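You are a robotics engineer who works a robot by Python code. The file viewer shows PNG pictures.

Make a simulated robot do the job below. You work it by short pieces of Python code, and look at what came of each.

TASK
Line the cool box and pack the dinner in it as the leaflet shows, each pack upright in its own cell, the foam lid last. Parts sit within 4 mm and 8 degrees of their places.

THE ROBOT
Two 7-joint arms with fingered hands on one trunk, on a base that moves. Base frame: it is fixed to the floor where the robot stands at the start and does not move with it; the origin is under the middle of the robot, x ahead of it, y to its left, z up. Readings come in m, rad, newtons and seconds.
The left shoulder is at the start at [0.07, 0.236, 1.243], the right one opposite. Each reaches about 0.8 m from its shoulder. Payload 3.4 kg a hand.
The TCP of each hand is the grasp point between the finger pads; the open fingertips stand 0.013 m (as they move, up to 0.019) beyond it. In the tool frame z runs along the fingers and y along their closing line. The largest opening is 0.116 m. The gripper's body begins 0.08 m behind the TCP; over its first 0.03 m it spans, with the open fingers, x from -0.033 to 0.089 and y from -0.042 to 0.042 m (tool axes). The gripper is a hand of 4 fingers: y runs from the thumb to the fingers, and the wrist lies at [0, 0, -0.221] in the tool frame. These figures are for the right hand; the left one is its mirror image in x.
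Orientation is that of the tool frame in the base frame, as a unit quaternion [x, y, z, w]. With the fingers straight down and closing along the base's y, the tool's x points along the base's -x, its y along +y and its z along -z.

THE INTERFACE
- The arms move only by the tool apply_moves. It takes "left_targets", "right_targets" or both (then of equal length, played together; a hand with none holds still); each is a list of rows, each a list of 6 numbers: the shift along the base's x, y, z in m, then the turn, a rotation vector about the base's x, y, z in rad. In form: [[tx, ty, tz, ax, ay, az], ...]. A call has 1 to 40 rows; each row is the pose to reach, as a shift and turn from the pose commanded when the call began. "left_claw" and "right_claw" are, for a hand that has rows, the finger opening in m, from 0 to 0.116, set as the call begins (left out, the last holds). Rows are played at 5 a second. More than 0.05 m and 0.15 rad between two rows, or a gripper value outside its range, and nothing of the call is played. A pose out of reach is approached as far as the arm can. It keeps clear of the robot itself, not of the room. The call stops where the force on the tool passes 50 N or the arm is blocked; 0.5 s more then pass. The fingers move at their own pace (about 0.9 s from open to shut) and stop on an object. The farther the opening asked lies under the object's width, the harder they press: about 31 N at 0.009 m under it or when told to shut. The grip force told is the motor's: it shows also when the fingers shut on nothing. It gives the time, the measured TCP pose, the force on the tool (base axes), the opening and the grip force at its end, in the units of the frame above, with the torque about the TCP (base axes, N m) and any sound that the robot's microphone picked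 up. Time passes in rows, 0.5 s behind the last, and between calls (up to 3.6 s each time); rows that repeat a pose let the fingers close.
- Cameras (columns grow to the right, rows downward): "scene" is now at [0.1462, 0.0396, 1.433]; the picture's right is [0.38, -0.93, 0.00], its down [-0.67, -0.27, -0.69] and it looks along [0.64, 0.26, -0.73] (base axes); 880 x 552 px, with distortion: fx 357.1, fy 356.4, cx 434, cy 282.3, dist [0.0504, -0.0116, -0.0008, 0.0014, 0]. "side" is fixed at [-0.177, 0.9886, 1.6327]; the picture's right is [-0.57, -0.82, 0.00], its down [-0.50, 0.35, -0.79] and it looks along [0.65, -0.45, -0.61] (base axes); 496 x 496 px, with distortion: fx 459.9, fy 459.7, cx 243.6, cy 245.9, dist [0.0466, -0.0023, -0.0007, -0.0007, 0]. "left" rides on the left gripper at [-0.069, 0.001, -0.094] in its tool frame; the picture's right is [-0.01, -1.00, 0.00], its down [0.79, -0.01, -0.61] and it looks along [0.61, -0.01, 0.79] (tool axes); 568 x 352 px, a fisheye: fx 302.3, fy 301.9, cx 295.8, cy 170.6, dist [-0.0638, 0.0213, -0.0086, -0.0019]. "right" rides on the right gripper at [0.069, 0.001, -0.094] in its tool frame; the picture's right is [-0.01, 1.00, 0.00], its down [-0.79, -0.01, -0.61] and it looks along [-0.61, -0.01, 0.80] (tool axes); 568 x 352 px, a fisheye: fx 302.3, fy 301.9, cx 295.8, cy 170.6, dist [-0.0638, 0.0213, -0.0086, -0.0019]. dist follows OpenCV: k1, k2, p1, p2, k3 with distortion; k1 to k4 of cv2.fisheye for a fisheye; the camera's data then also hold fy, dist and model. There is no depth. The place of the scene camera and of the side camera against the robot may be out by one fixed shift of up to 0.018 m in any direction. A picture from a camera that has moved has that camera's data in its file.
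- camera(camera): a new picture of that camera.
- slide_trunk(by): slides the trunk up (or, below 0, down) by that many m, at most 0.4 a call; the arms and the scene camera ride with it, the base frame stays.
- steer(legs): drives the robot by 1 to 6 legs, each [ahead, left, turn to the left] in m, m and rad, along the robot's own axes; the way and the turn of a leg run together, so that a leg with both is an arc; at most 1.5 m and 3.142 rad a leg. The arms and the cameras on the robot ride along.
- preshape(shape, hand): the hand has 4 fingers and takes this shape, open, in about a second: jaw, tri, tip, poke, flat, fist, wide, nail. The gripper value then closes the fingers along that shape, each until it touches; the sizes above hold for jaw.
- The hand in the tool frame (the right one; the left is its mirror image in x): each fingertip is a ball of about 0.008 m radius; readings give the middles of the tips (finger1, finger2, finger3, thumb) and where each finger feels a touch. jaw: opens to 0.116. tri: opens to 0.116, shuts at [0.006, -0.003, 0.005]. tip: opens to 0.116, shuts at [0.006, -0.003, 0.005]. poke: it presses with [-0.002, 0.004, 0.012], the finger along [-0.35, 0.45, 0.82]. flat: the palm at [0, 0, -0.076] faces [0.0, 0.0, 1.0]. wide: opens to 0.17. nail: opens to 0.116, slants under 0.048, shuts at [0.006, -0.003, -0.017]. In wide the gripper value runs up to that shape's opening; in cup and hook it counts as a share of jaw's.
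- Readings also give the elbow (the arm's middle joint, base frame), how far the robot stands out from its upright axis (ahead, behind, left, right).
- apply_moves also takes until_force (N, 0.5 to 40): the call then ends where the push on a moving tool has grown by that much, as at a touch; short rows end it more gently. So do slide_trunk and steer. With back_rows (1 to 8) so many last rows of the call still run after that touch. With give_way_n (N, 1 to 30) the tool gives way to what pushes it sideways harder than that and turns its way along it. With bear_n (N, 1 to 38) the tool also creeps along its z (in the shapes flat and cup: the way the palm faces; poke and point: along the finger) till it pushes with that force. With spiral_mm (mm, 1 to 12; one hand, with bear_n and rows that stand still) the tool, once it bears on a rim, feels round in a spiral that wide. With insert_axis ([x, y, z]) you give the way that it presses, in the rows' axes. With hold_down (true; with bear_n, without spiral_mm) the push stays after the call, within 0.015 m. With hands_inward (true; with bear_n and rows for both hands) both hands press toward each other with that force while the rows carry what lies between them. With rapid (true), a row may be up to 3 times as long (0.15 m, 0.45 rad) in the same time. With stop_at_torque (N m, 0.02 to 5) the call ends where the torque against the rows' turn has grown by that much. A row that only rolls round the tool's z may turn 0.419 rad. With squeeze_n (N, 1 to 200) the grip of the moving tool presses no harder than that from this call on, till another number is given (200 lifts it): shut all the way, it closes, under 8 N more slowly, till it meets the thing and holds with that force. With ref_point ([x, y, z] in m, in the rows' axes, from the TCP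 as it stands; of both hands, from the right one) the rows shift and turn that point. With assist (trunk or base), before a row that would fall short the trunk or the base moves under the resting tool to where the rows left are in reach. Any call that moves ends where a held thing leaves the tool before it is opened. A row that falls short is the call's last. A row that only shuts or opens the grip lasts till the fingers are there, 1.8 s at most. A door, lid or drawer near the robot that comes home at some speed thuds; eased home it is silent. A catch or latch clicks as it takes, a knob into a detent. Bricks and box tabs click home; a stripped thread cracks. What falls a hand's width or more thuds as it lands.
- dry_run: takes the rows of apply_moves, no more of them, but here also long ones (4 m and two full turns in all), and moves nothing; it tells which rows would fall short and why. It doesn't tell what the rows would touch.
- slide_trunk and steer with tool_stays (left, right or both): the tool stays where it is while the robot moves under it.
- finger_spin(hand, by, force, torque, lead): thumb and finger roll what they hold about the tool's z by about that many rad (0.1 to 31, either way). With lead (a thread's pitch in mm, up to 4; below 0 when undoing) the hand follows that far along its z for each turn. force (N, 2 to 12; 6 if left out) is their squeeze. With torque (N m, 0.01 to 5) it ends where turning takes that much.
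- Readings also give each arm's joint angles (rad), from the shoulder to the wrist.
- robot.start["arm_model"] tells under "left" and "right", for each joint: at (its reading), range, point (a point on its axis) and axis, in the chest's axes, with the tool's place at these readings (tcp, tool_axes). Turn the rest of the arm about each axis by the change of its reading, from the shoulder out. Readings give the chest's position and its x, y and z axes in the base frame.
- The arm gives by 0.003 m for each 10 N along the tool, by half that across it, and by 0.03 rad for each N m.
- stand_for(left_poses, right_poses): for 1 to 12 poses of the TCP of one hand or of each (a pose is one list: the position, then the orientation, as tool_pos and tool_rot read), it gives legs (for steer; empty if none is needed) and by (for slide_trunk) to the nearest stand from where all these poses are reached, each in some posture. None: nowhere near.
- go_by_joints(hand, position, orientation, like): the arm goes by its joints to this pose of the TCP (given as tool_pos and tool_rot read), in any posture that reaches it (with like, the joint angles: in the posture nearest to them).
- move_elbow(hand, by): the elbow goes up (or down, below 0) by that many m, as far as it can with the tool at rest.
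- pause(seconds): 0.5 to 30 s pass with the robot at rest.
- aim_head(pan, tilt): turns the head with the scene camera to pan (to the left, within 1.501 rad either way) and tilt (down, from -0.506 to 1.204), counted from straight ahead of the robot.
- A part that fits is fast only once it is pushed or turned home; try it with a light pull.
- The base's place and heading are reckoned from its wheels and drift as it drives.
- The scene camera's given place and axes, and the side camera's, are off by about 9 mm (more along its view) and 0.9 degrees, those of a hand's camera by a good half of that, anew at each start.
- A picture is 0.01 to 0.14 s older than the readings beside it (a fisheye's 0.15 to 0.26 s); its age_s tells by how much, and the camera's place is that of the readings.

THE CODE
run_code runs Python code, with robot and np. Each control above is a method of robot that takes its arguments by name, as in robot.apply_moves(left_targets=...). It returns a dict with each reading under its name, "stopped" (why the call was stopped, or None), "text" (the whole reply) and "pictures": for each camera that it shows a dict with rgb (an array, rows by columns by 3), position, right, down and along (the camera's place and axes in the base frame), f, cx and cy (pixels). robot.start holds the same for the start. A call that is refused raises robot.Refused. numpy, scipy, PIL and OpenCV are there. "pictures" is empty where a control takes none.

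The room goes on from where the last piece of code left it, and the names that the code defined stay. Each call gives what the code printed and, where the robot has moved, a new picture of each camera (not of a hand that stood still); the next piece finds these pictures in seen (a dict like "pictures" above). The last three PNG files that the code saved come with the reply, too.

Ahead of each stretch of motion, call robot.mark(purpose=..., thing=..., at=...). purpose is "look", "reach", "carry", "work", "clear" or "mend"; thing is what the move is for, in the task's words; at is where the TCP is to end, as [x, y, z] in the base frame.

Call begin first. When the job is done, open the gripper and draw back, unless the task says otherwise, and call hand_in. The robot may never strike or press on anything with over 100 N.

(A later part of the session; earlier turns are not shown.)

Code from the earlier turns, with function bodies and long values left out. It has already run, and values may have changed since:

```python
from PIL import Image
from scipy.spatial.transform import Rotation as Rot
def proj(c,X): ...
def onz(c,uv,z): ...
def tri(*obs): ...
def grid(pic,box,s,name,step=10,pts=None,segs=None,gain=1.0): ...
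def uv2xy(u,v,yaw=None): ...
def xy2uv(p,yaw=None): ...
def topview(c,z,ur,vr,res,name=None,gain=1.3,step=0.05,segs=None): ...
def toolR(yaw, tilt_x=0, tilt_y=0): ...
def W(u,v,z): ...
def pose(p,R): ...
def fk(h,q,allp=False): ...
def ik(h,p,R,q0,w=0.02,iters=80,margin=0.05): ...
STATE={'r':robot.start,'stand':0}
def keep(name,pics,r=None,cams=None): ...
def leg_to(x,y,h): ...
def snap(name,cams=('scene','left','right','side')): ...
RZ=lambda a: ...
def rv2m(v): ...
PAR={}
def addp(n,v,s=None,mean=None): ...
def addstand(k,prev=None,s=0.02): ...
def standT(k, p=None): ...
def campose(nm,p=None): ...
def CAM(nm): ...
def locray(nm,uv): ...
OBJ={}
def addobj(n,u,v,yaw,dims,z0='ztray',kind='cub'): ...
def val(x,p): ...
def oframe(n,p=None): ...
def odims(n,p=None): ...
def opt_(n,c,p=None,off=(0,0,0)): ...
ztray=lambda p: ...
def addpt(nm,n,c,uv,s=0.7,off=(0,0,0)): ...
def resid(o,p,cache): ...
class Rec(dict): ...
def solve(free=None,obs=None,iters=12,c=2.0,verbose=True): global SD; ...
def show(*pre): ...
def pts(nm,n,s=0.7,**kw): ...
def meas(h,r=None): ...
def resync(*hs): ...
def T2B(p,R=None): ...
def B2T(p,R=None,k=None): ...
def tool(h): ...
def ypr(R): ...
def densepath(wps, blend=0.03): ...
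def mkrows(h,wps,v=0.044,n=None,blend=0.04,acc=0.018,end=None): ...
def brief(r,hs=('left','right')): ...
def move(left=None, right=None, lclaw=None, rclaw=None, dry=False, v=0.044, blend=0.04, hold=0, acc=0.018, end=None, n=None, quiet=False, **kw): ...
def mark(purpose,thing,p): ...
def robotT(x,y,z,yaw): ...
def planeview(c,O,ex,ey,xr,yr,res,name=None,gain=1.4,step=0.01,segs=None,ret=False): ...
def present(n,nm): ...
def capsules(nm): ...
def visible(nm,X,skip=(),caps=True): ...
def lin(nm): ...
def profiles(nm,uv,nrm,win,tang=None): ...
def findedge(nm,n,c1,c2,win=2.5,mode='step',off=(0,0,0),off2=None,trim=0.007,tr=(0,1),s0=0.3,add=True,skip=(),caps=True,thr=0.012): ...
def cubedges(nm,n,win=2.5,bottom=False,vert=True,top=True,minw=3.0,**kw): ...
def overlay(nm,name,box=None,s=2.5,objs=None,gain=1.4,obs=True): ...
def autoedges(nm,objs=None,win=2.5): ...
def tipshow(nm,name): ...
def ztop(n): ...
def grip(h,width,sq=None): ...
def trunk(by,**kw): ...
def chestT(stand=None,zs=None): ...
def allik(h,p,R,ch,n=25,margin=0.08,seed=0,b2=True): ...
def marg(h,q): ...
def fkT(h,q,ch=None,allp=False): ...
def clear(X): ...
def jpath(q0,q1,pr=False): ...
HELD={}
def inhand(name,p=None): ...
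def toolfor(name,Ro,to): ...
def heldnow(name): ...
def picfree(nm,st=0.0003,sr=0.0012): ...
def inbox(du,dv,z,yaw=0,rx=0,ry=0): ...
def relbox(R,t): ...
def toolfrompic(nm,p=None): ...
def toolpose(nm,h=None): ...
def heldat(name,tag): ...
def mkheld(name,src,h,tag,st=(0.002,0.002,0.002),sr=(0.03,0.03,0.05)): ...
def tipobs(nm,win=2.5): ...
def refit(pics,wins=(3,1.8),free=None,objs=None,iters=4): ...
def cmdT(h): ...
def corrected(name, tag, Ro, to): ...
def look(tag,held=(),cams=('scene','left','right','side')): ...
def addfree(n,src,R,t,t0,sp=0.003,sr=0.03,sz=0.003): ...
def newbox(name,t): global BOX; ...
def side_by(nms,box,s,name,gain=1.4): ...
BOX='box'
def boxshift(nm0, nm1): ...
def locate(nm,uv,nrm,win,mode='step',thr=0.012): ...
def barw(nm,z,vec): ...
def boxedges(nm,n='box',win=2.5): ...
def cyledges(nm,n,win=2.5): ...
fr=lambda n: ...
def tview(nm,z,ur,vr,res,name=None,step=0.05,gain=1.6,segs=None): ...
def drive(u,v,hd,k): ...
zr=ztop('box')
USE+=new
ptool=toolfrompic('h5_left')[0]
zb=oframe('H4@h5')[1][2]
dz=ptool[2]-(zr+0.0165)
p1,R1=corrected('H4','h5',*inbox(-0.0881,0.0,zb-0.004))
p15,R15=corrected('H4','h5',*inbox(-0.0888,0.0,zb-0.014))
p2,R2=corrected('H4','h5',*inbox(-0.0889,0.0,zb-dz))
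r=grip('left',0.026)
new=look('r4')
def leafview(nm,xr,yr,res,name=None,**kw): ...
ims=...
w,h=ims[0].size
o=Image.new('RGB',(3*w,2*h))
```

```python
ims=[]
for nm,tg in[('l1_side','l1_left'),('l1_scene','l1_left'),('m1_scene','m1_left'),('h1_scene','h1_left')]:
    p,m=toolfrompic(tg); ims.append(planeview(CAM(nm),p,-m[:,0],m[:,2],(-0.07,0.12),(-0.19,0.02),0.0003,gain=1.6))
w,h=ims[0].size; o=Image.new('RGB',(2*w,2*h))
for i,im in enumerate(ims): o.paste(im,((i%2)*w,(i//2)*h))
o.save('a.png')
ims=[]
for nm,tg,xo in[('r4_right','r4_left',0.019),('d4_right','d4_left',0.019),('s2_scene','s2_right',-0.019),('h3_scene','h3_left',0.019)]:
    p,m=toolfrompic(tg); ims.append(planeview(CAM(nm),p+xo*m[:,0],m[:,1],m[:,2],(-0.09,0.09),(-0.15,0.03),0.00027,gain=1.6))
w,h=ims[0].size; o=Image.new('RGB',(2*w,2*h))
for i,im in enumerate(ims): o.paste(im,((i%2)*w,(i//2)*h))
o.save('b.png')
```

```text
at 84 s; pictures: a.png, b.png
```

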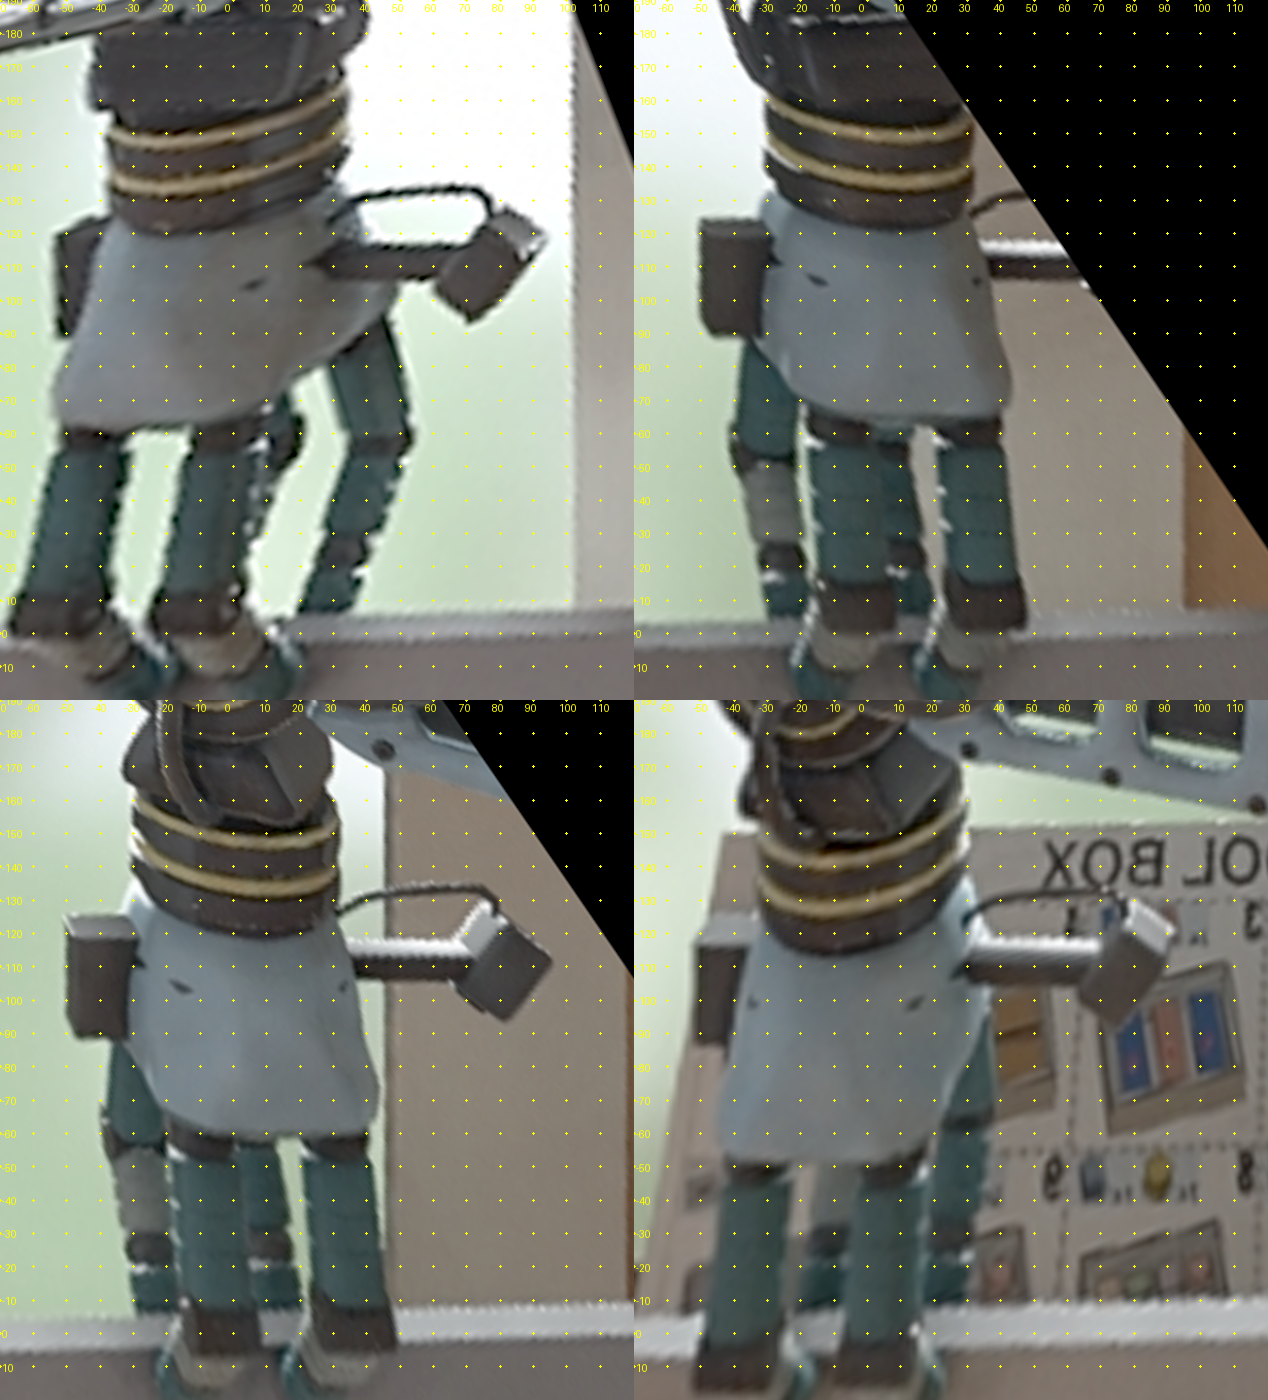

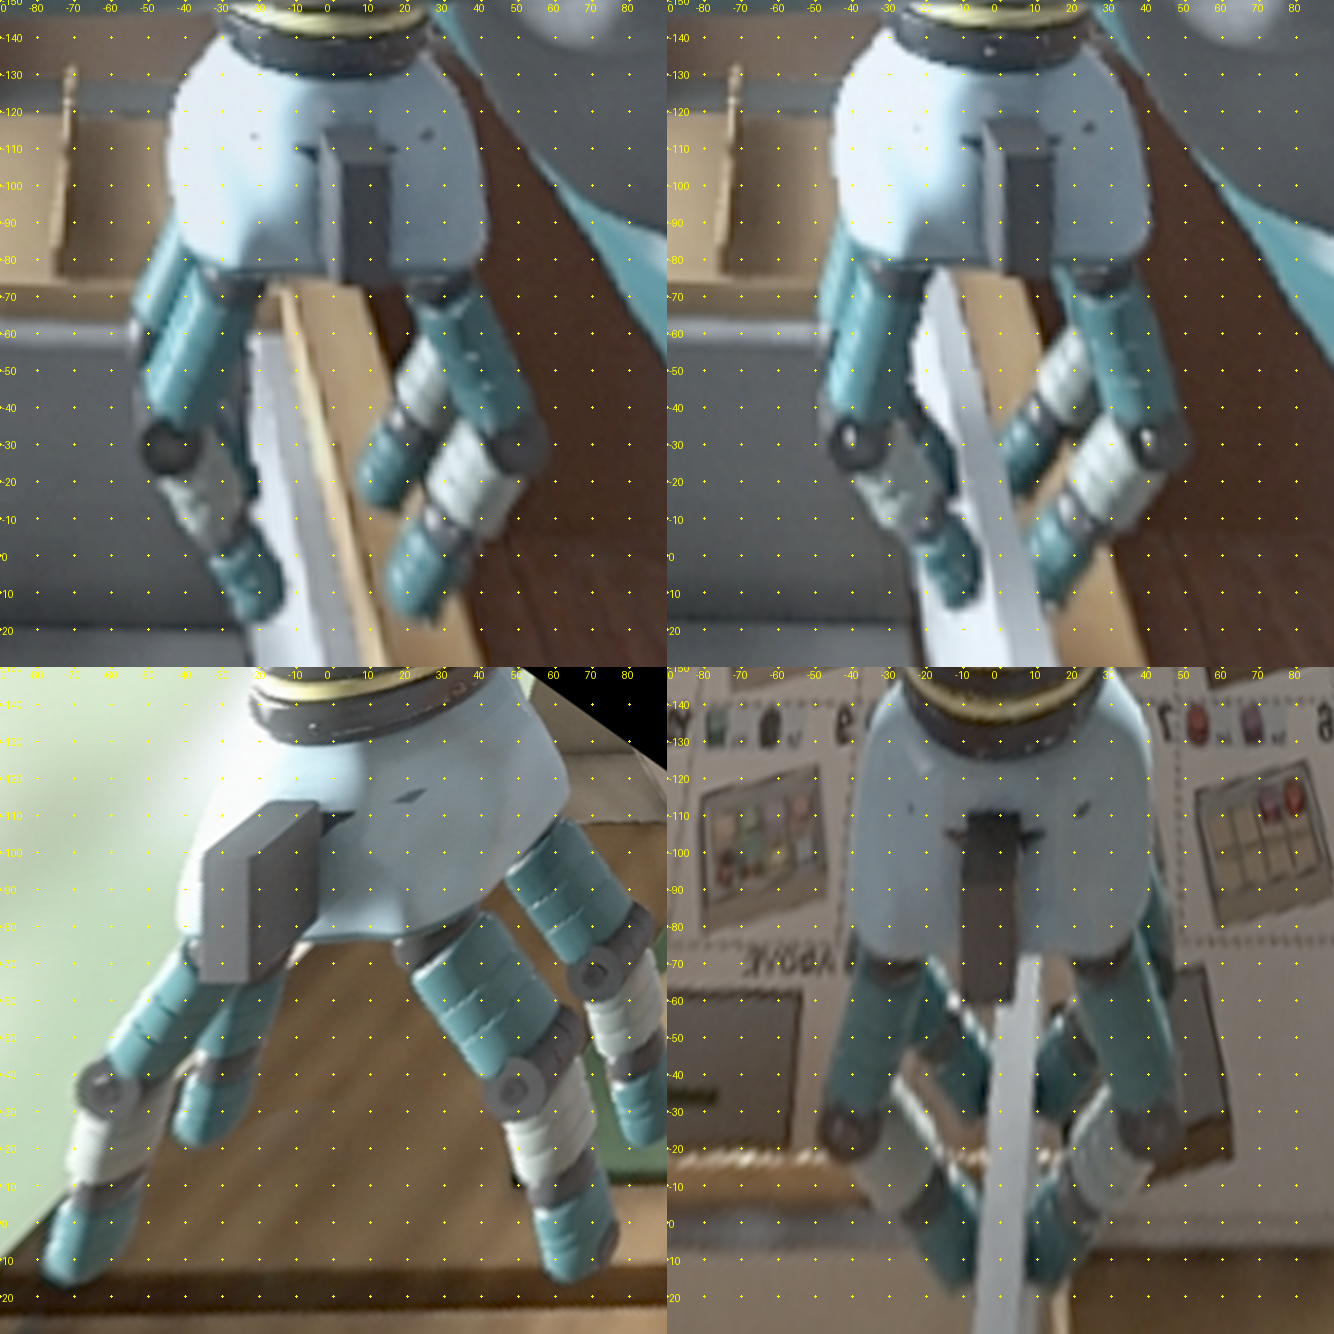

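```python
def fingerpts(t):
    t=np.array(t,float); sy=np.sign(t[1]); b=np.array([np.sign(t[0])*0.019,sy*0.029,-0.076]); d=t-b; L=np.linalg.norm(d); e=d/L
    a=(0.046**2-0.0455**2+L*L)/(2*L); hh=np.sqrt(max(0.046**2-a*a,0)); n=np.array([0,sy,0])-e*e[1]*sy; n/=np.linalg.norm(n); k=b+e*a+n*hh
    P_=[(b+(k-b)*s,0.0105) for s in np.linspace(0,.8,5)]+[(k,0.011)]+[(k+(t-k)*s,np.interp(s,[0,.55,1],[.0102,.0096,.008])) for s in np.linspace(.1,1,14)]
    return P_
def handspheres(h,op,tips=None):
    sx=1 if h=='right' else -1; S=[]
    for t in (tips if tips is not None else [[x,y*(op/2+0.008),0.005] for x in(-.019,.019) for y in(-1,1)]): S+=fingerpts(t)
    for x in np.linspace(-.021,.021,4):
        for y in np.linspace(-.03,.03,5):
            for z in(-.088,-.1,-.113): S.append((np.array([x,y,z]),0.012))
    for y in(-.008,.008): S.append((np.array([sx*.078,y,-.109]),0.016))
    S+=[(np.array([sx*.05,0,-.112]),.008),(np.array([-sx*.04,0,-.098]),.011),(np.array([-sx*.04,0,-.115]),.011)]
    S+=[(np.array([0,0,z]),0.035) for z in np.arange(-.135,-.19,-.015)]+[(np.array([0,0,-.221]),0.055)]
    return np.array([s[0] for s in S]),np.array([s[1] for s in S])
def sdf(n,X):
    o=OBJ[n]; R,t=oframe(n); d=odims(n); q=(X-t)@R-[0,0,d[2]/2]
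    def bx(q,hs): a=np.abs(q)-hs; return np.linalg.norm(np.maximum(a,0),axis=1)+np.minimum(a.max(1),0)
    if o['kind']=='cyl': return bx(np.c_[np.hypot(q[:,0],q[:,1]),q[:,2]],np.array([d[0]/2,d[2]/2]))
    if o.get('hollow'):
        w=PAR['wall']; qa=np.abs(q)
        return np.minimum(bx(qa-[d[0]/2-w/2,0,0],np.array([w/2,d[1]/2,d[2]/2])),bx(qa-[0,d[1]/2-w/2,0],np.array([d[0]/2,w/2,d[2]/2])))
    return bx(q,d/2)
def nowobjs(): 
    c=STATE['r']['clock']+0.2
    return [n for n,o in OBJ.items() if o.get('t0',-1)<=c<=o.get('t1',1e9) and '@' not in n]
OBJ['tray']=dict(dims=(0.6,1.3,lambda p:ztray(p)-0.8),frame=lambda p:(np.eye(3),np.array([0.7,0.15,0.8])),kind='cub',ghost=True,noedge=True,t0=84.05)
def clearance(h,poses,op,tips=None,held=None,skip=(),top=5,pr=True):
    C,Rr=handspheres(h,op,tips); res={}
    if held:
        Rh,th=inhand(held); src=HELD[held]['src']; d=odims(src); g=np.array([[a,b,c] for a in np.linspace(-.5,.5,9) for b in np.linspace(-.5,.5,9) for c in(0,.5,1) if max(abs(a),abs(b))==.5 or c==0])
        if OBJ[src]['kind']=='cyl': g[:,:2]*=(np.abs(g[:,:2]).max(1)/np.maximum(np.hypot(g[:,0],g[:,1]),1e-9))[:,None]
        Hp=th+(g*d)@Rh.T; skip=tuple(skip)+(src,)
    for p,R in poses:
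        m=R.as_matrix(); X=p+C@m.T
        for n in nowobjs():
            if n in skip: continue
            res[n]=min(res.get(n,9),(sdf(n,X)-Rr).min())
            if held: res['*'+n]=min(res.get('*'+n,9),sdf(n,p+Hp@m.T).min())
    s=sorted(res.items(),key=lambda a:a[1])[:top]
    if pr: print('  clear mm:',' '.join('%s %.1f'%(a,1000*b) for a,b in s))
    return res
def pathposes(h,wps,blend=0.04,start=None,step=0.004):
    st=start or cmdT(h); D=densepath([st]+wps,blend); s=np.r_[0,np.cumsum(np.linalg.norm(np.diff(D,axis=0),axis=1)+1e-12)]
    c=np.linspace(0,s[-1],int(s[-1]/step)+2); Y=np.array([np.interp(c,s,D[:,j]) for j in range(6)]).T
    return [(y[:3],Rot.from_rotvec(y[3:]*3)*st[1]) for y in Y]
g=opt_('ice1',(0,0,1),off=(0,0,-0.002))+[-0.001,-0.002,0]; Rg=toolR(PAR['ice1.yaw'])
RW=[(g+[0,0,0.12],Rg),(g+[0,0,0.045],Rg)]
clearance('right',pathposes('right',RW+[(g,Rg)]),0.060)
p0,R0_=cmdT('left'); Rs_=toolR(PAR['shelf.yaw']+np.pi/2); gs=opt_('rib',(0,0,1))
LW=[(p0+[0,0.003,0.05],R0_),(np.array([0.54,0.40,1.11]),Rs_),(gs+[0,0,0.12],Rs_)]
clearance('left',pathposes('left',LW,[0.04,0.1]),0.026)
d=move(left=LW,right=RW,dry=True,blend=0.045)
if 'every row' in d['text']:
    mark('reach','ice brick',g)
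    r=move(left=LW,right=RW,blend=0.045,rclaw=0.060)
    new=look('a5'); USE+=new
    refit(new,(4,2),free=lambda n:n.startswith('a5_'))
    print(toolfrompic('a5_right')[0]-g); show('a5_right')
    overlay('a5_right','a.png'); overlay('a5_left','b.png')
```

```text
clear mm: chicken -1.1 ice1 2.7 tray 8.6 cheese 10.1 cream 32.3
  clear mm: box 6.3 linF 20.4 linL 68.1 linR 95.2 rib 108.6
13 rows: every row is in reach
left fingertips at the last pose, as now bent (base frame): [[0.363, 0.686, 1.063], [0.375, 0.65, 1.062], [0.415, 0.663, 1.062], [0.403, 0.7, 1.062]]
right fingertips at the last pose, as now bent (base frame): [[0.482, -0.07, 0.969], [0.472, -0.033, 0.969], [0.599, 0.002, 0.969], [0.609, -0.035, 0.969]]
t=88.1 stopped=None
 left uvz=[0.5703 0.5368 1.0671] ypr=[ 1.5915 -0.002  -0.004 ] F=[-0.1, 0.1, 0.5] M=[0.03, -0.04, 0.0] open=0.0268 grip=0.1 q=[ 1.24  1.34 -1.49  1.87 -1.71  1.36  0.56]
 right uvz=[ 0.5051 -0.188   0.9747] ypr=[ 1.5471 -0.0007  0.0044] F=[0.0, 0.1, -0.5] M=[0.0, 0.01, -0.01] open=0.0597 grip=0.0 q=[ 1.56  1.39 -2.18  2.01 -1.87  1.01  0.74] 
 chest z 1.3819 | left joints allow a turn about the tool's z of: [3.491, -2.443] ; right joints allow a turn about the tool's z of: [2.269, -3.665]
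a5_scene 249 rms 0.32 | a5_left 80 rms 0.34 | a5_right 109 rms 0.64 | a5_side 101 rms 0.23 | 
[ 0.0005 -0.0002  0.0446]
a5_right: .tx=0.0005(0.1) .rx=-0.0038(0.9) .ty=0.0003(0.2) .ry=-0.0009(0.8) .tz=0.0014(0.1) .rz=-0.0023(0.7)
at 88 s; pictures: scene, right, left, side, a.png, b.png
```

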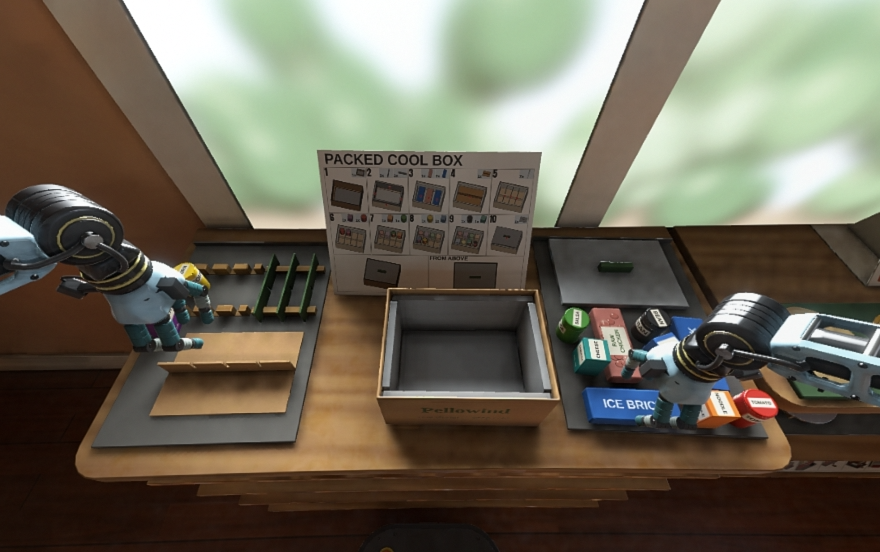

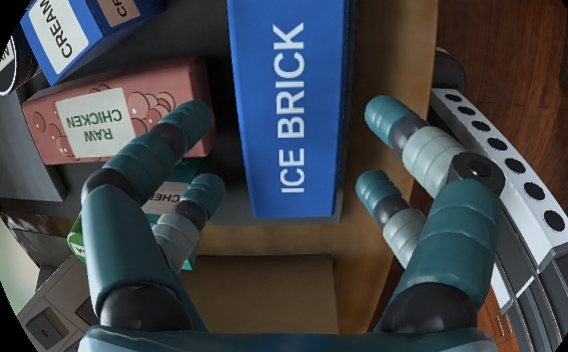

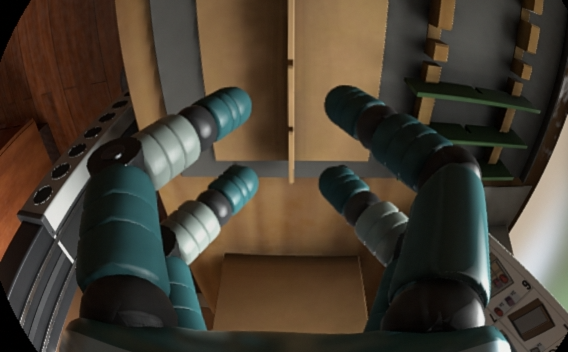

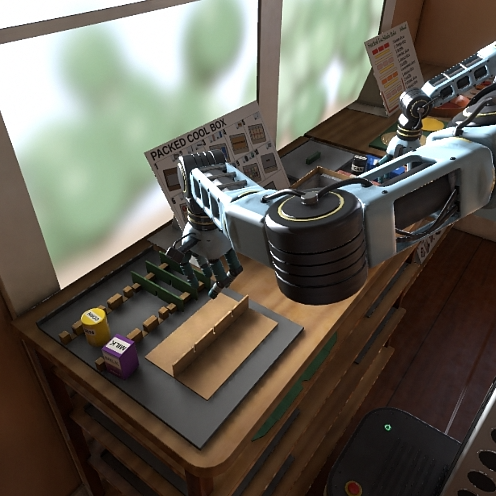

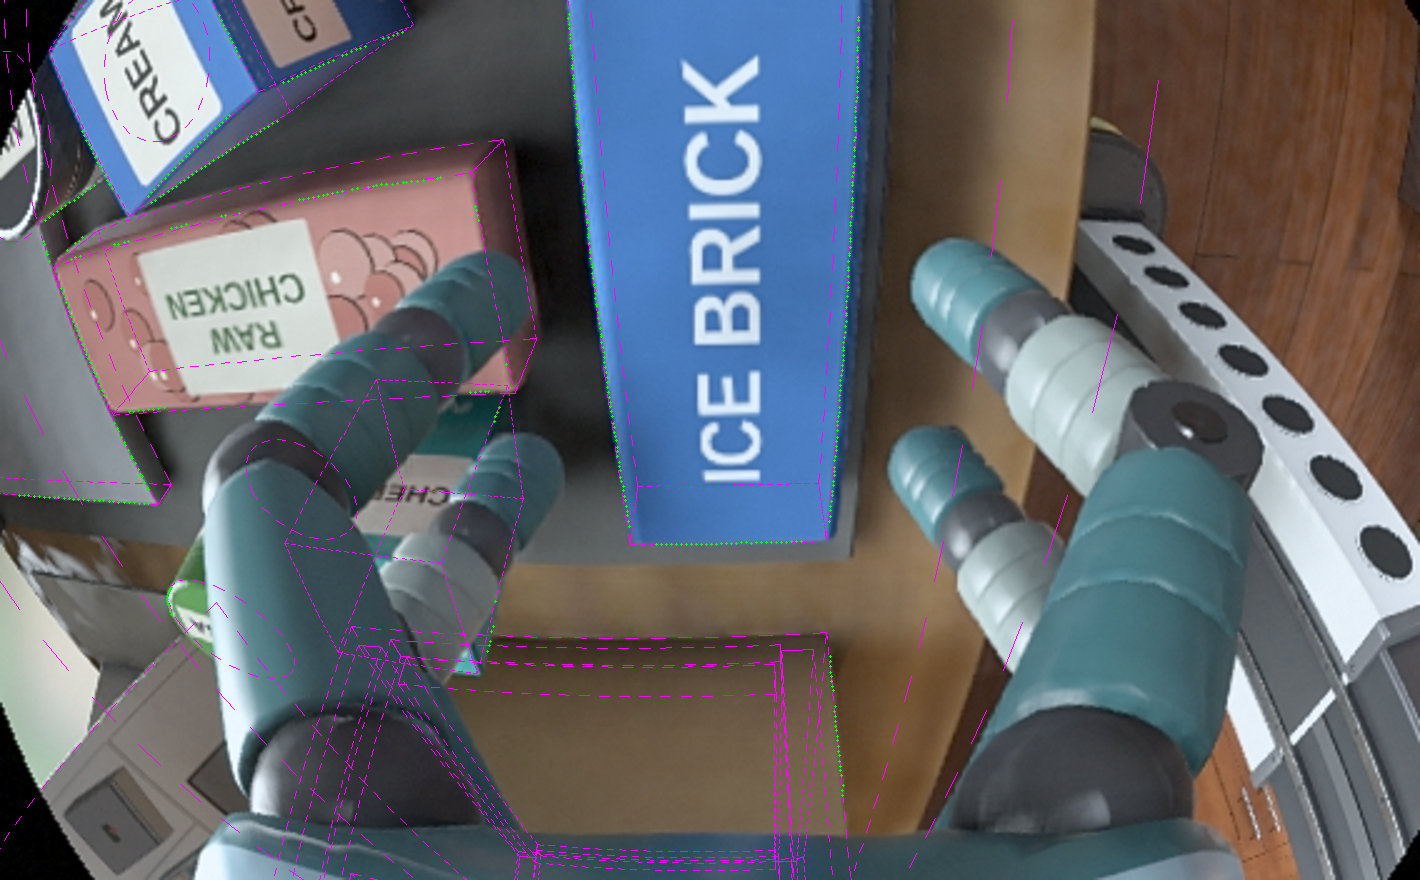

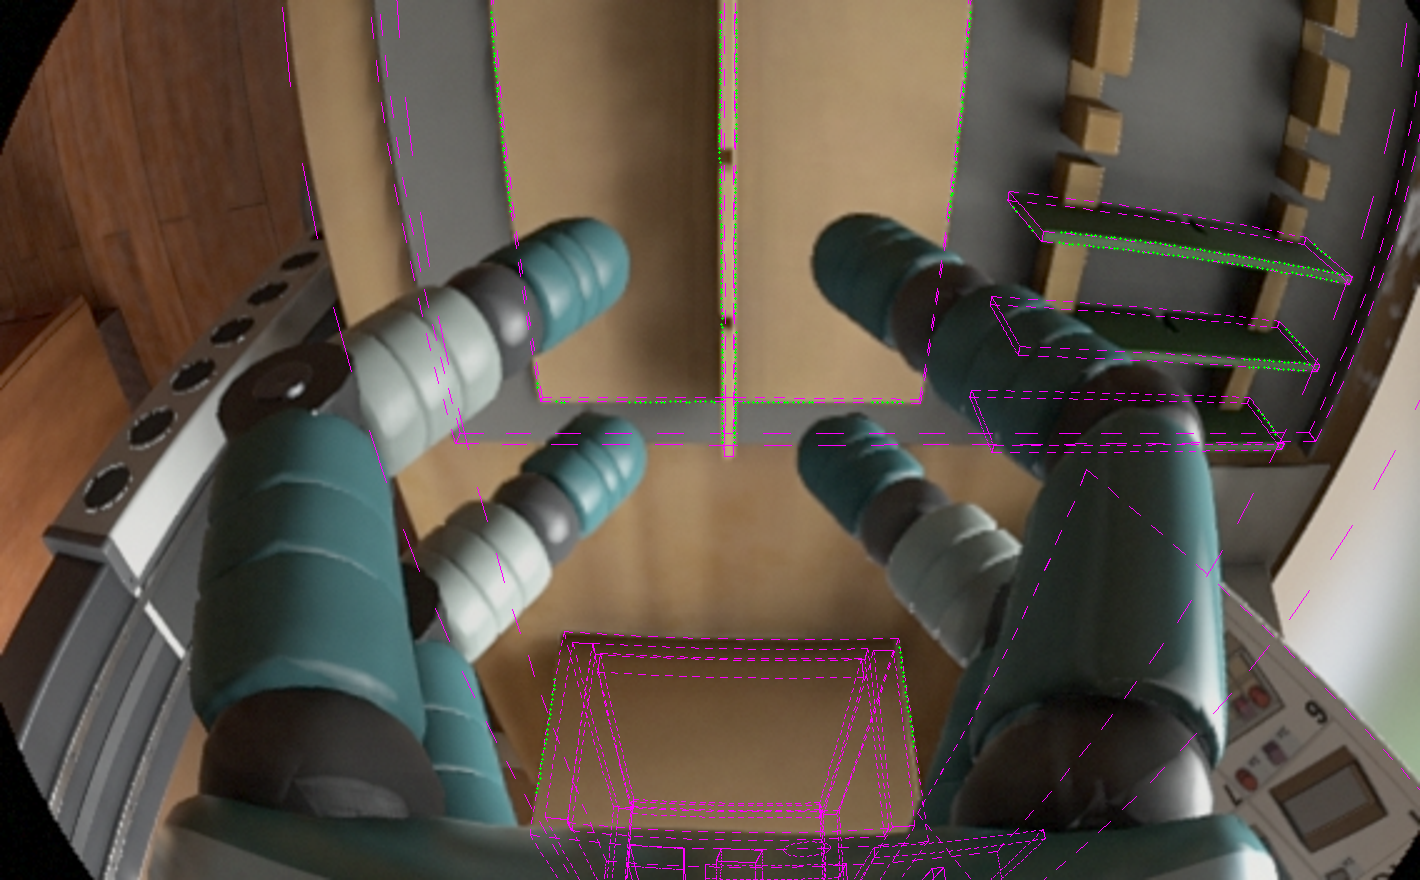

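```python
g=opt_('ice1',(0,0,1),off=(0,0,-0.002))+[-0.0018,-0.002,0]
mark('reach','ice brick',g)
r=move(right=[(g,Rg)],v=0.02,acc=0.01,end=0.006,until_force=4)
new=look('a6',cams=('right','scene'))
refit(new,(4,2),free=lambda n:n.startswith('a6_'))
print(toolfrompic('a6_right')[0]-g)
overlay('a6_right','a.png',obs=False)
```

```text
t=90.5 stopped=None
 right uvz=[ 0.505  -0.1875  0.9287] ypr=[ 1.5471 -0.0007  0.0044] F=[-1.7, -0.2, 0.5] M=[0.03, -0.01, -0.01] open=0.0596 grip=0.1 q=[ 1.44  1.29 -2.2   1.9  -1.9   0.88  0.78] 
 chest z 1.3819 | right_touch: [-, -, [-0.0186, -0.0494, -0.0048], -] ; right joints allow a turn about the tool's z of: [2.269, -3.84]
a6_right 83 rms 0.81 | a6_scene 237 rms 0.36 | 
[ 0.0014 -0.0001 -0.0001]
at 91 s; pictures: scene, right, side, a.png
```

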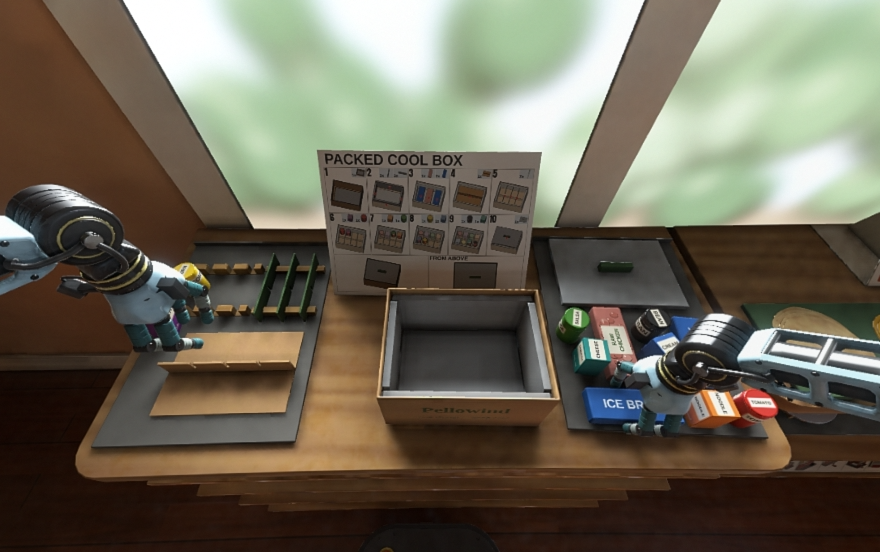

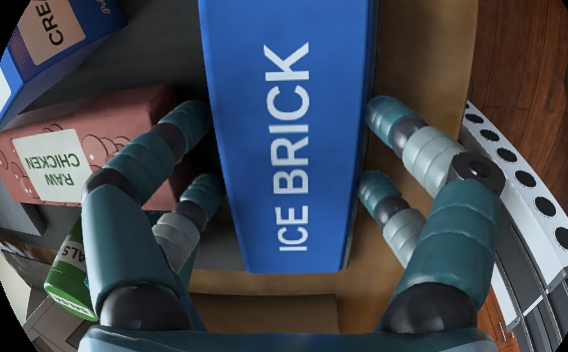

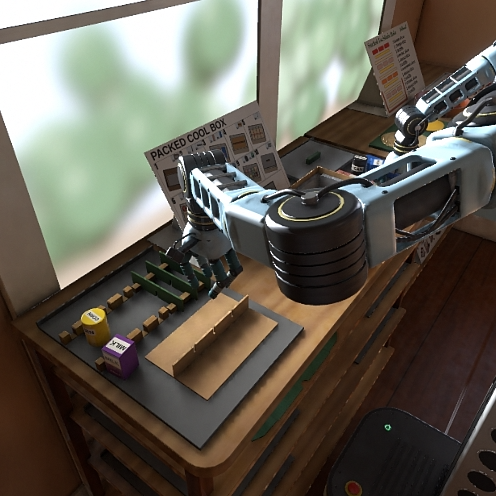

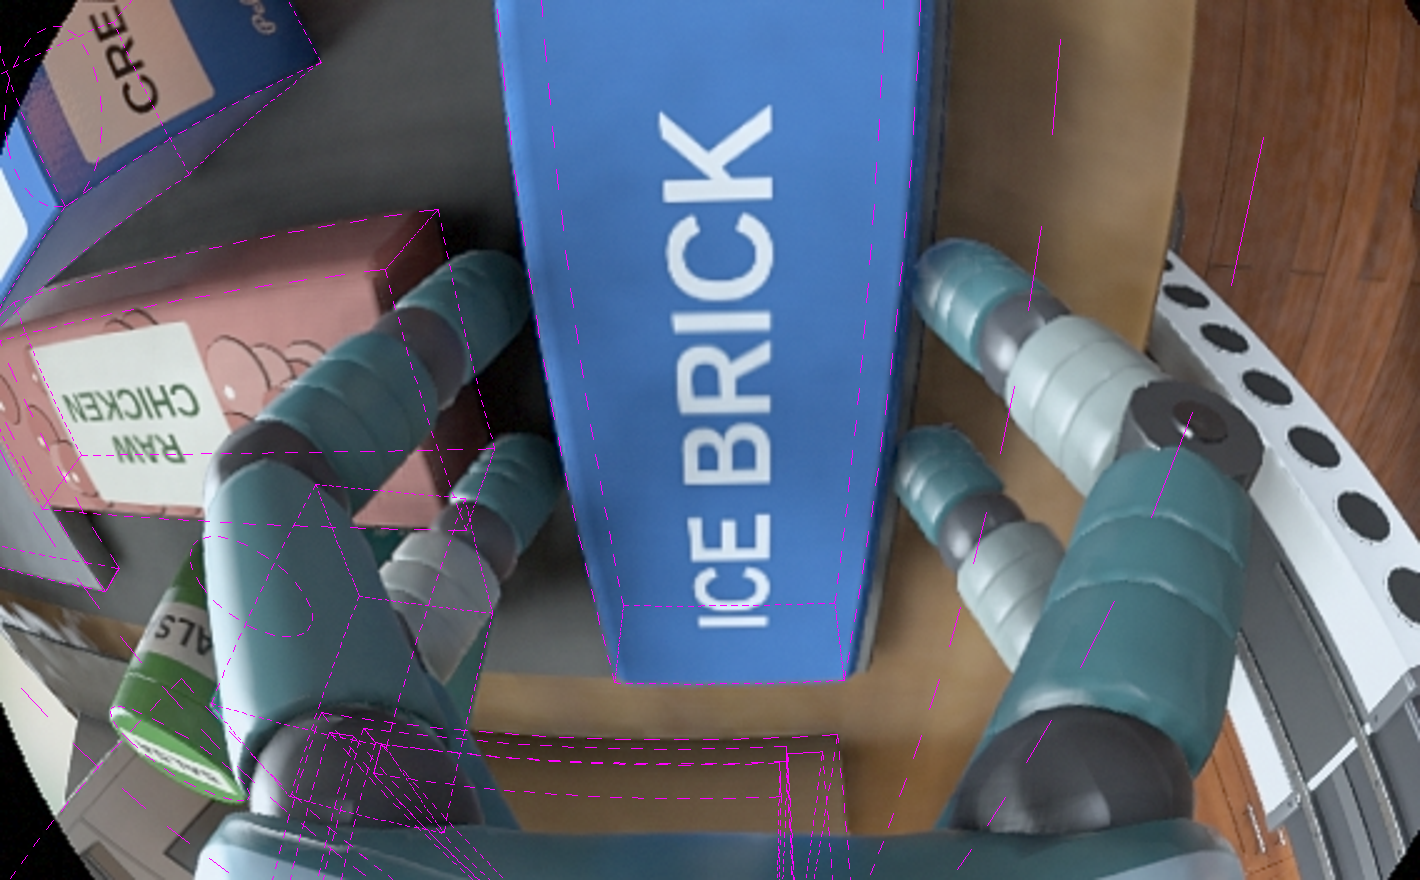

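```python
USE+=new
mkheld('H5','ice1','right','a6',sr=(0.02,0.01,0.03)); OBJ['ice1']['t1']=STATE['r']['clock']+0.1
r=grip('right',0.0,20)
p0,R0_=cmdT('right'); zf=ztop('floor'); print(zf)
pt,Rt=toolfor('H5',*inbox(0,0.049,zf+0.008)); print(pt,ypr(Rt))
hi=np.array([pt[0],pt[1],1.075])
RW=[(p0+[0,0,0.10],R0_),(np.array([0.53,-0.09,1.105]),toolR(0.95)),(hi+[0,-0.03,0.02],Rt),(hi-[0,0,0.03],Rt),(pt,Rt)]
bl=[0.04,0.08,0.04,0.02]
clearance('right',pathposes('right',RW,bl)[3:],0.051,held='H5',skip=('tray','floor'),top=8)
d=move(right=RW,dry=True,blend=bl,end=0.008)
```

```text
t=91.7 stopped=None
 right uvz=[ 0.505  -0.1875  0.9282] ypr=[ 1.5471 -0.0023  0.0032] F=[0.8, -0.4, 0.1] M=[0.04, 0.03, 0.01] open=0.0499 grip=20.4 q=[ 1.44  1.28 -2.2   1.89 -1.9   0.88  0.78] 
 chest z 1.3818 | left_mean force: [-0.07, 0.05, -0.17] ; right_mean force: [-0.14, -0.2, 0.05] ; right_touch: [[0.0185, 0.0293, 0.0051], [-0.019, 0.029, 0.0053], [-0.0186, -0.0269, 0.0046], [0.0193, -0.0274, 0.0045]] ; right joints allow a turn about the tool's z of: [2.269, -3.84]
 tips [[0.0189, 0.0342, 0.0056], [-0.0186, 0.0342, 0.0054], [-0.0193, -0.0315, 0.0057], [0.0191, -0.0321, 0.004]]
0.9139233361920492
[0.5731 0.158  0.9434] [ 0.0044 -0.0004 -0.0025]
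  clear mm: linL 5.2 box 8.4 *linF 8.4 chicken 8.5 *linB 9.0 cheese 11.5 linF 16.2 *noodle 20.9
21 rows: every row is in reach
right fingertips at the last pose, as now bent (base frame): [[0.475, 0.343, 0.938], [0.511, 0.354, 0.938], [0.531, 0.291, 0.939], [0.495, 0.28, 0.94]]
at 92 s; pictures: scene, right, side
```

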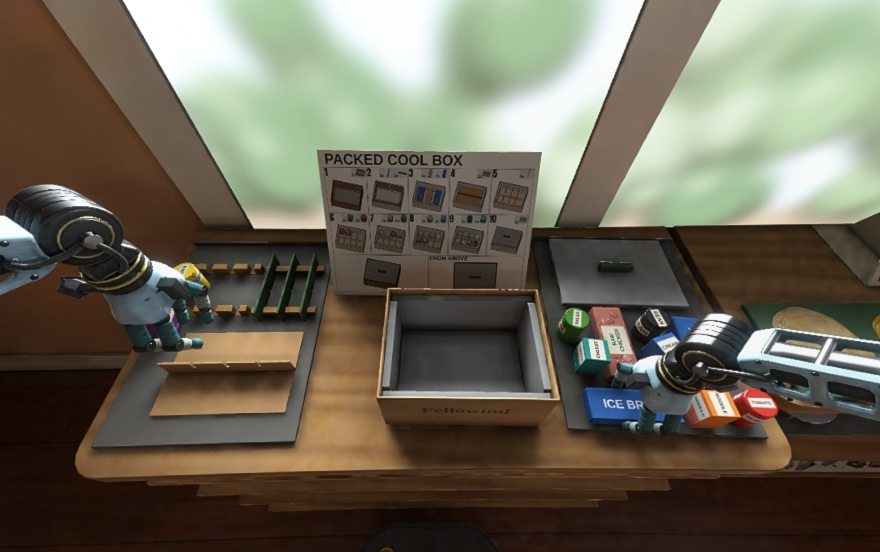

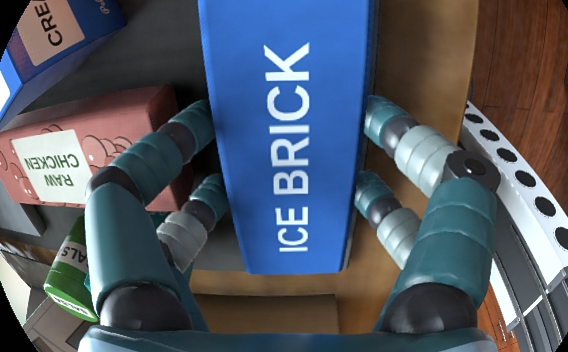

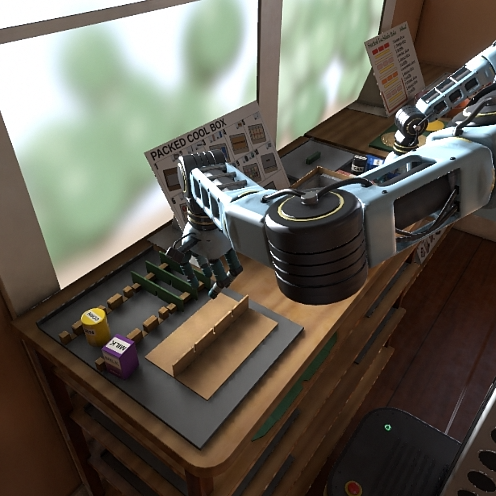

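```python
PAR['ice.W']=0.0545
hv=np.array([pt[0],pt[1],1.05])
RW=[(p0+[0,0,0.10],R0_),(np.array([0.53,-0.09,1.105]),toolR(0.95)),(hv+[0,-0.02,0.04],Rt),(hv,Rt)]
bl=[0.04,0.08,0.035]
mark('carry','ice brick',pt-[0,0,0.008])
r=move(right=RW,blend=bl,end=0.01,acc=0.012)
new=look('h6',['H5']); USE+=new
refit(new,(4,2),free=lambda n:n.startswith('h6_') or n.startswith('H5'))
show('H5'); print(relbox(*oframe('H5@h6')))
overlay('h6_right','a.png',objs=['H5@h6','box','linL','linR','linB','floor'])
```

```text
t=96.7 stopped=None
 right uvz=[0.5729 0.1595 1.0507] ypr=[ 0.0058 -0.0071 -0.007 ] F=[-0.5, -0.4, -1.9] M=[0.01, -0.02, 0.0] open=0.0497 grip=20.0 q=[ 1.5   0.31 -1.84  1.66 -1.66  1.3   2.95] 
 chest z 1.3849 | right_touch: [[0.0189, 0.0295, 0.0051], [-0.0191, 0.0287, 0.0047], [-0.0183, -0.0269, 0.0052], [0.0195, -0.0271, 0.0034]] ; right joints allow a turn about the tool's z of: [0.0, -5.934]
h6_scene 278 rms 0.43 | h6_left 80 rms 0.36 | h6_right 108 rms 0.29 | h6_side 93 rms 0.23 | 
H5: .dx=0.0012(0.4) .ax=-0.0029(10.5) .dy=0.0012(0.1) .ay=0.0036(2.8) .dz=0.0003(0.2) .az=0.0034(1.8)
(array([0.0016, 0.0519, 1.0291]), array([-0.0064,  0.0073,  0.0047]))
at 97 s; pictures: scene, right, side, a.png
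```

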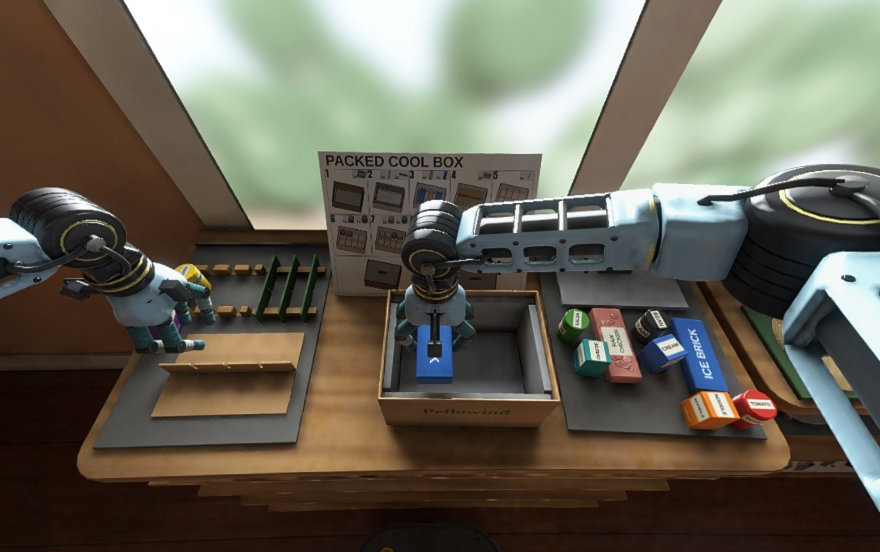

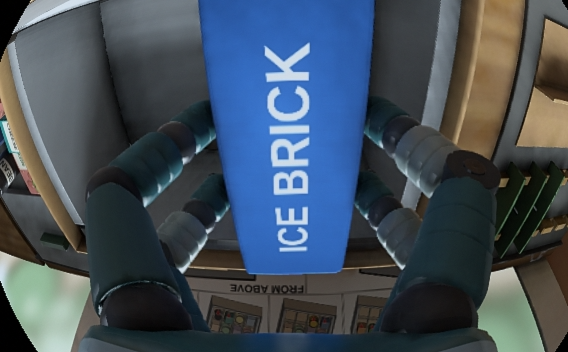

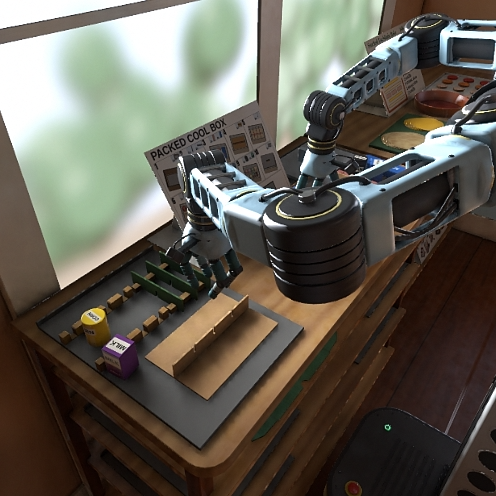

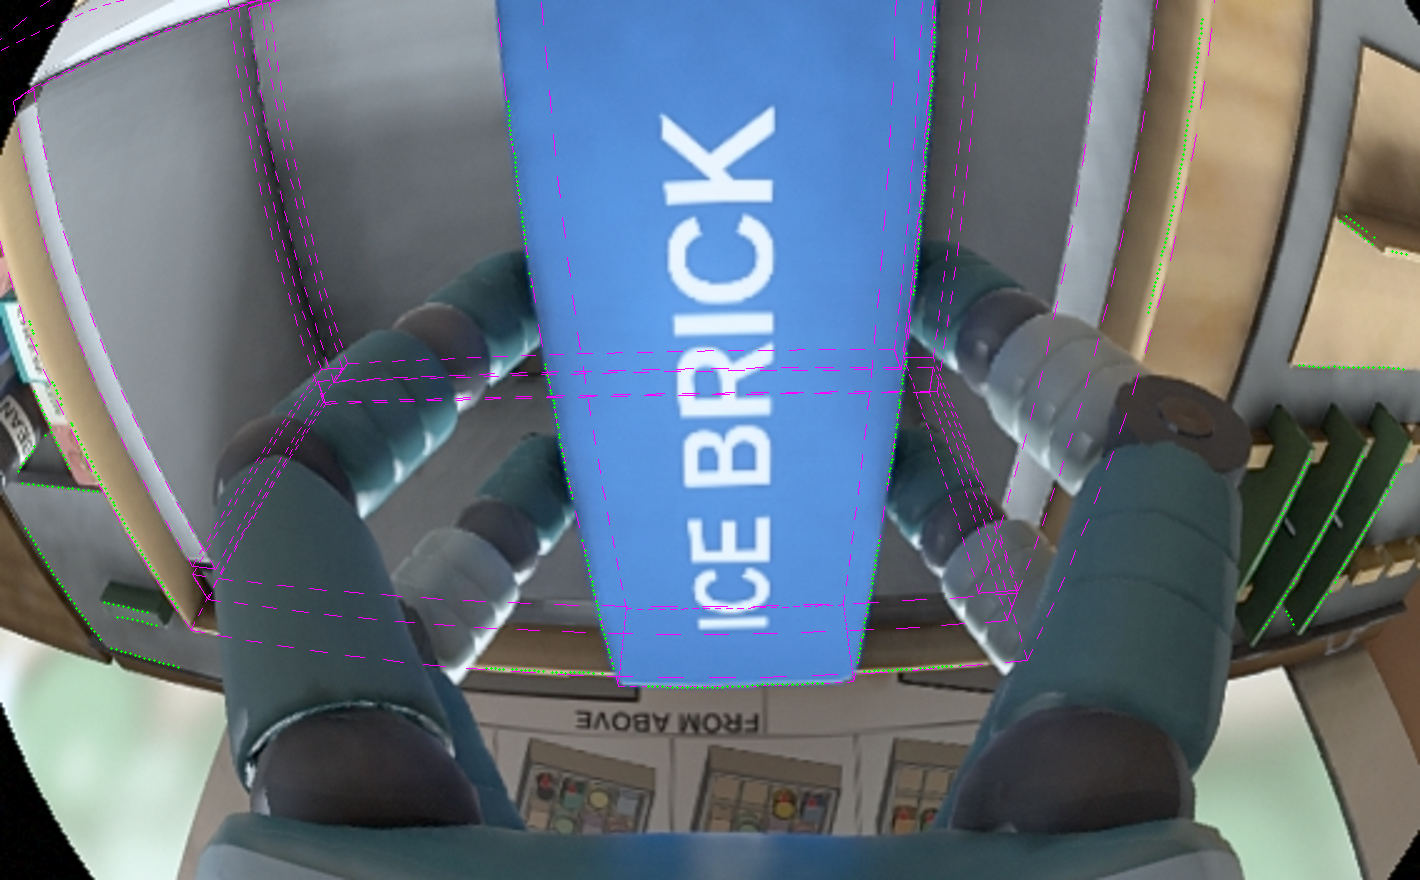

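```python
def tippose(Pt,R,ytip): return np.array(Pt)-R.apply([0,ytip,0.005]),R
def rollpush(side,dv0,dv1,du,yaw0,op,th=0.55,zt=None):
    # side +1: push towards +v with the fingers on the -v side
    Rb_=Rot.from_matrix(oframe(BOX)[0]); R0=Rb_*toolR(yaw0); ys=-side*np.sign(R0.apply([0,1,0])[1])*(op/2+0.008); out=[]
    for t in np.linspace(0,1,5)[1:]:
        out.append(tippose(inbox(du,dv0,zt[0]+(zt[1]-zt[0])*t)[1],Rb_*Rot.from_rotvec([side*th*t,0,0])*toolR(yaw0),ys))
    out.append(tippose(inbox(du,dv1,zt[1])[1],out[-1][1],ys)); return out
zf=ztop('floor')
pd,Rd=corrected('H5','h6',*inbox(0,0.0495,zf))
q=relbox(np.eye(3),pd)[0]; print(q,ypr(Rd))
OP=0.064
RP=rollpush(1,q[1]-OP/2-0.008,0.076-0.0275-0.008,q[0],0.0,OP,zt=(pd[2]-0.005,zf+0.016))
back=[(RP[-1][0]+[0,-0.012,0.01],RP[-1][1]),(RP[-1][0]+[0,-0.04,0.14],toolR(0.0))]
clearance('right',pathposes('right',[(pd,Rd)]),0.052,held='H5',skip=('tray','floor'))
clearance('right',pathposes('right',RP+back,0.005,start=(pd,Rd)),OP,skip=('tray',))
d=move(right=[(pd,Rd)]+RP+back,dry=True,blend=0.005)
```

```text
[-0.0038  0.0468  0.9348] [-0.0003  0.0069  0.0039]
  clear mm: box 0.2 linL 6.6 linF 6.9 *linF 7.8 *linB 7.9
  clear mm: box 0.2 linL 3.9 linF 6.9 floor 7.6 linB 37.9
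14 rows: every row is in reach
right fingertips at the last pose, as now bent (base frame): [[0.479, 0.326, 1.09], [0.515, 0.336, 1.09], [0.534, 0.274, 1.09], [0.498, 0.263, 1.091]]
at 97 s; pictures: scene, side
```

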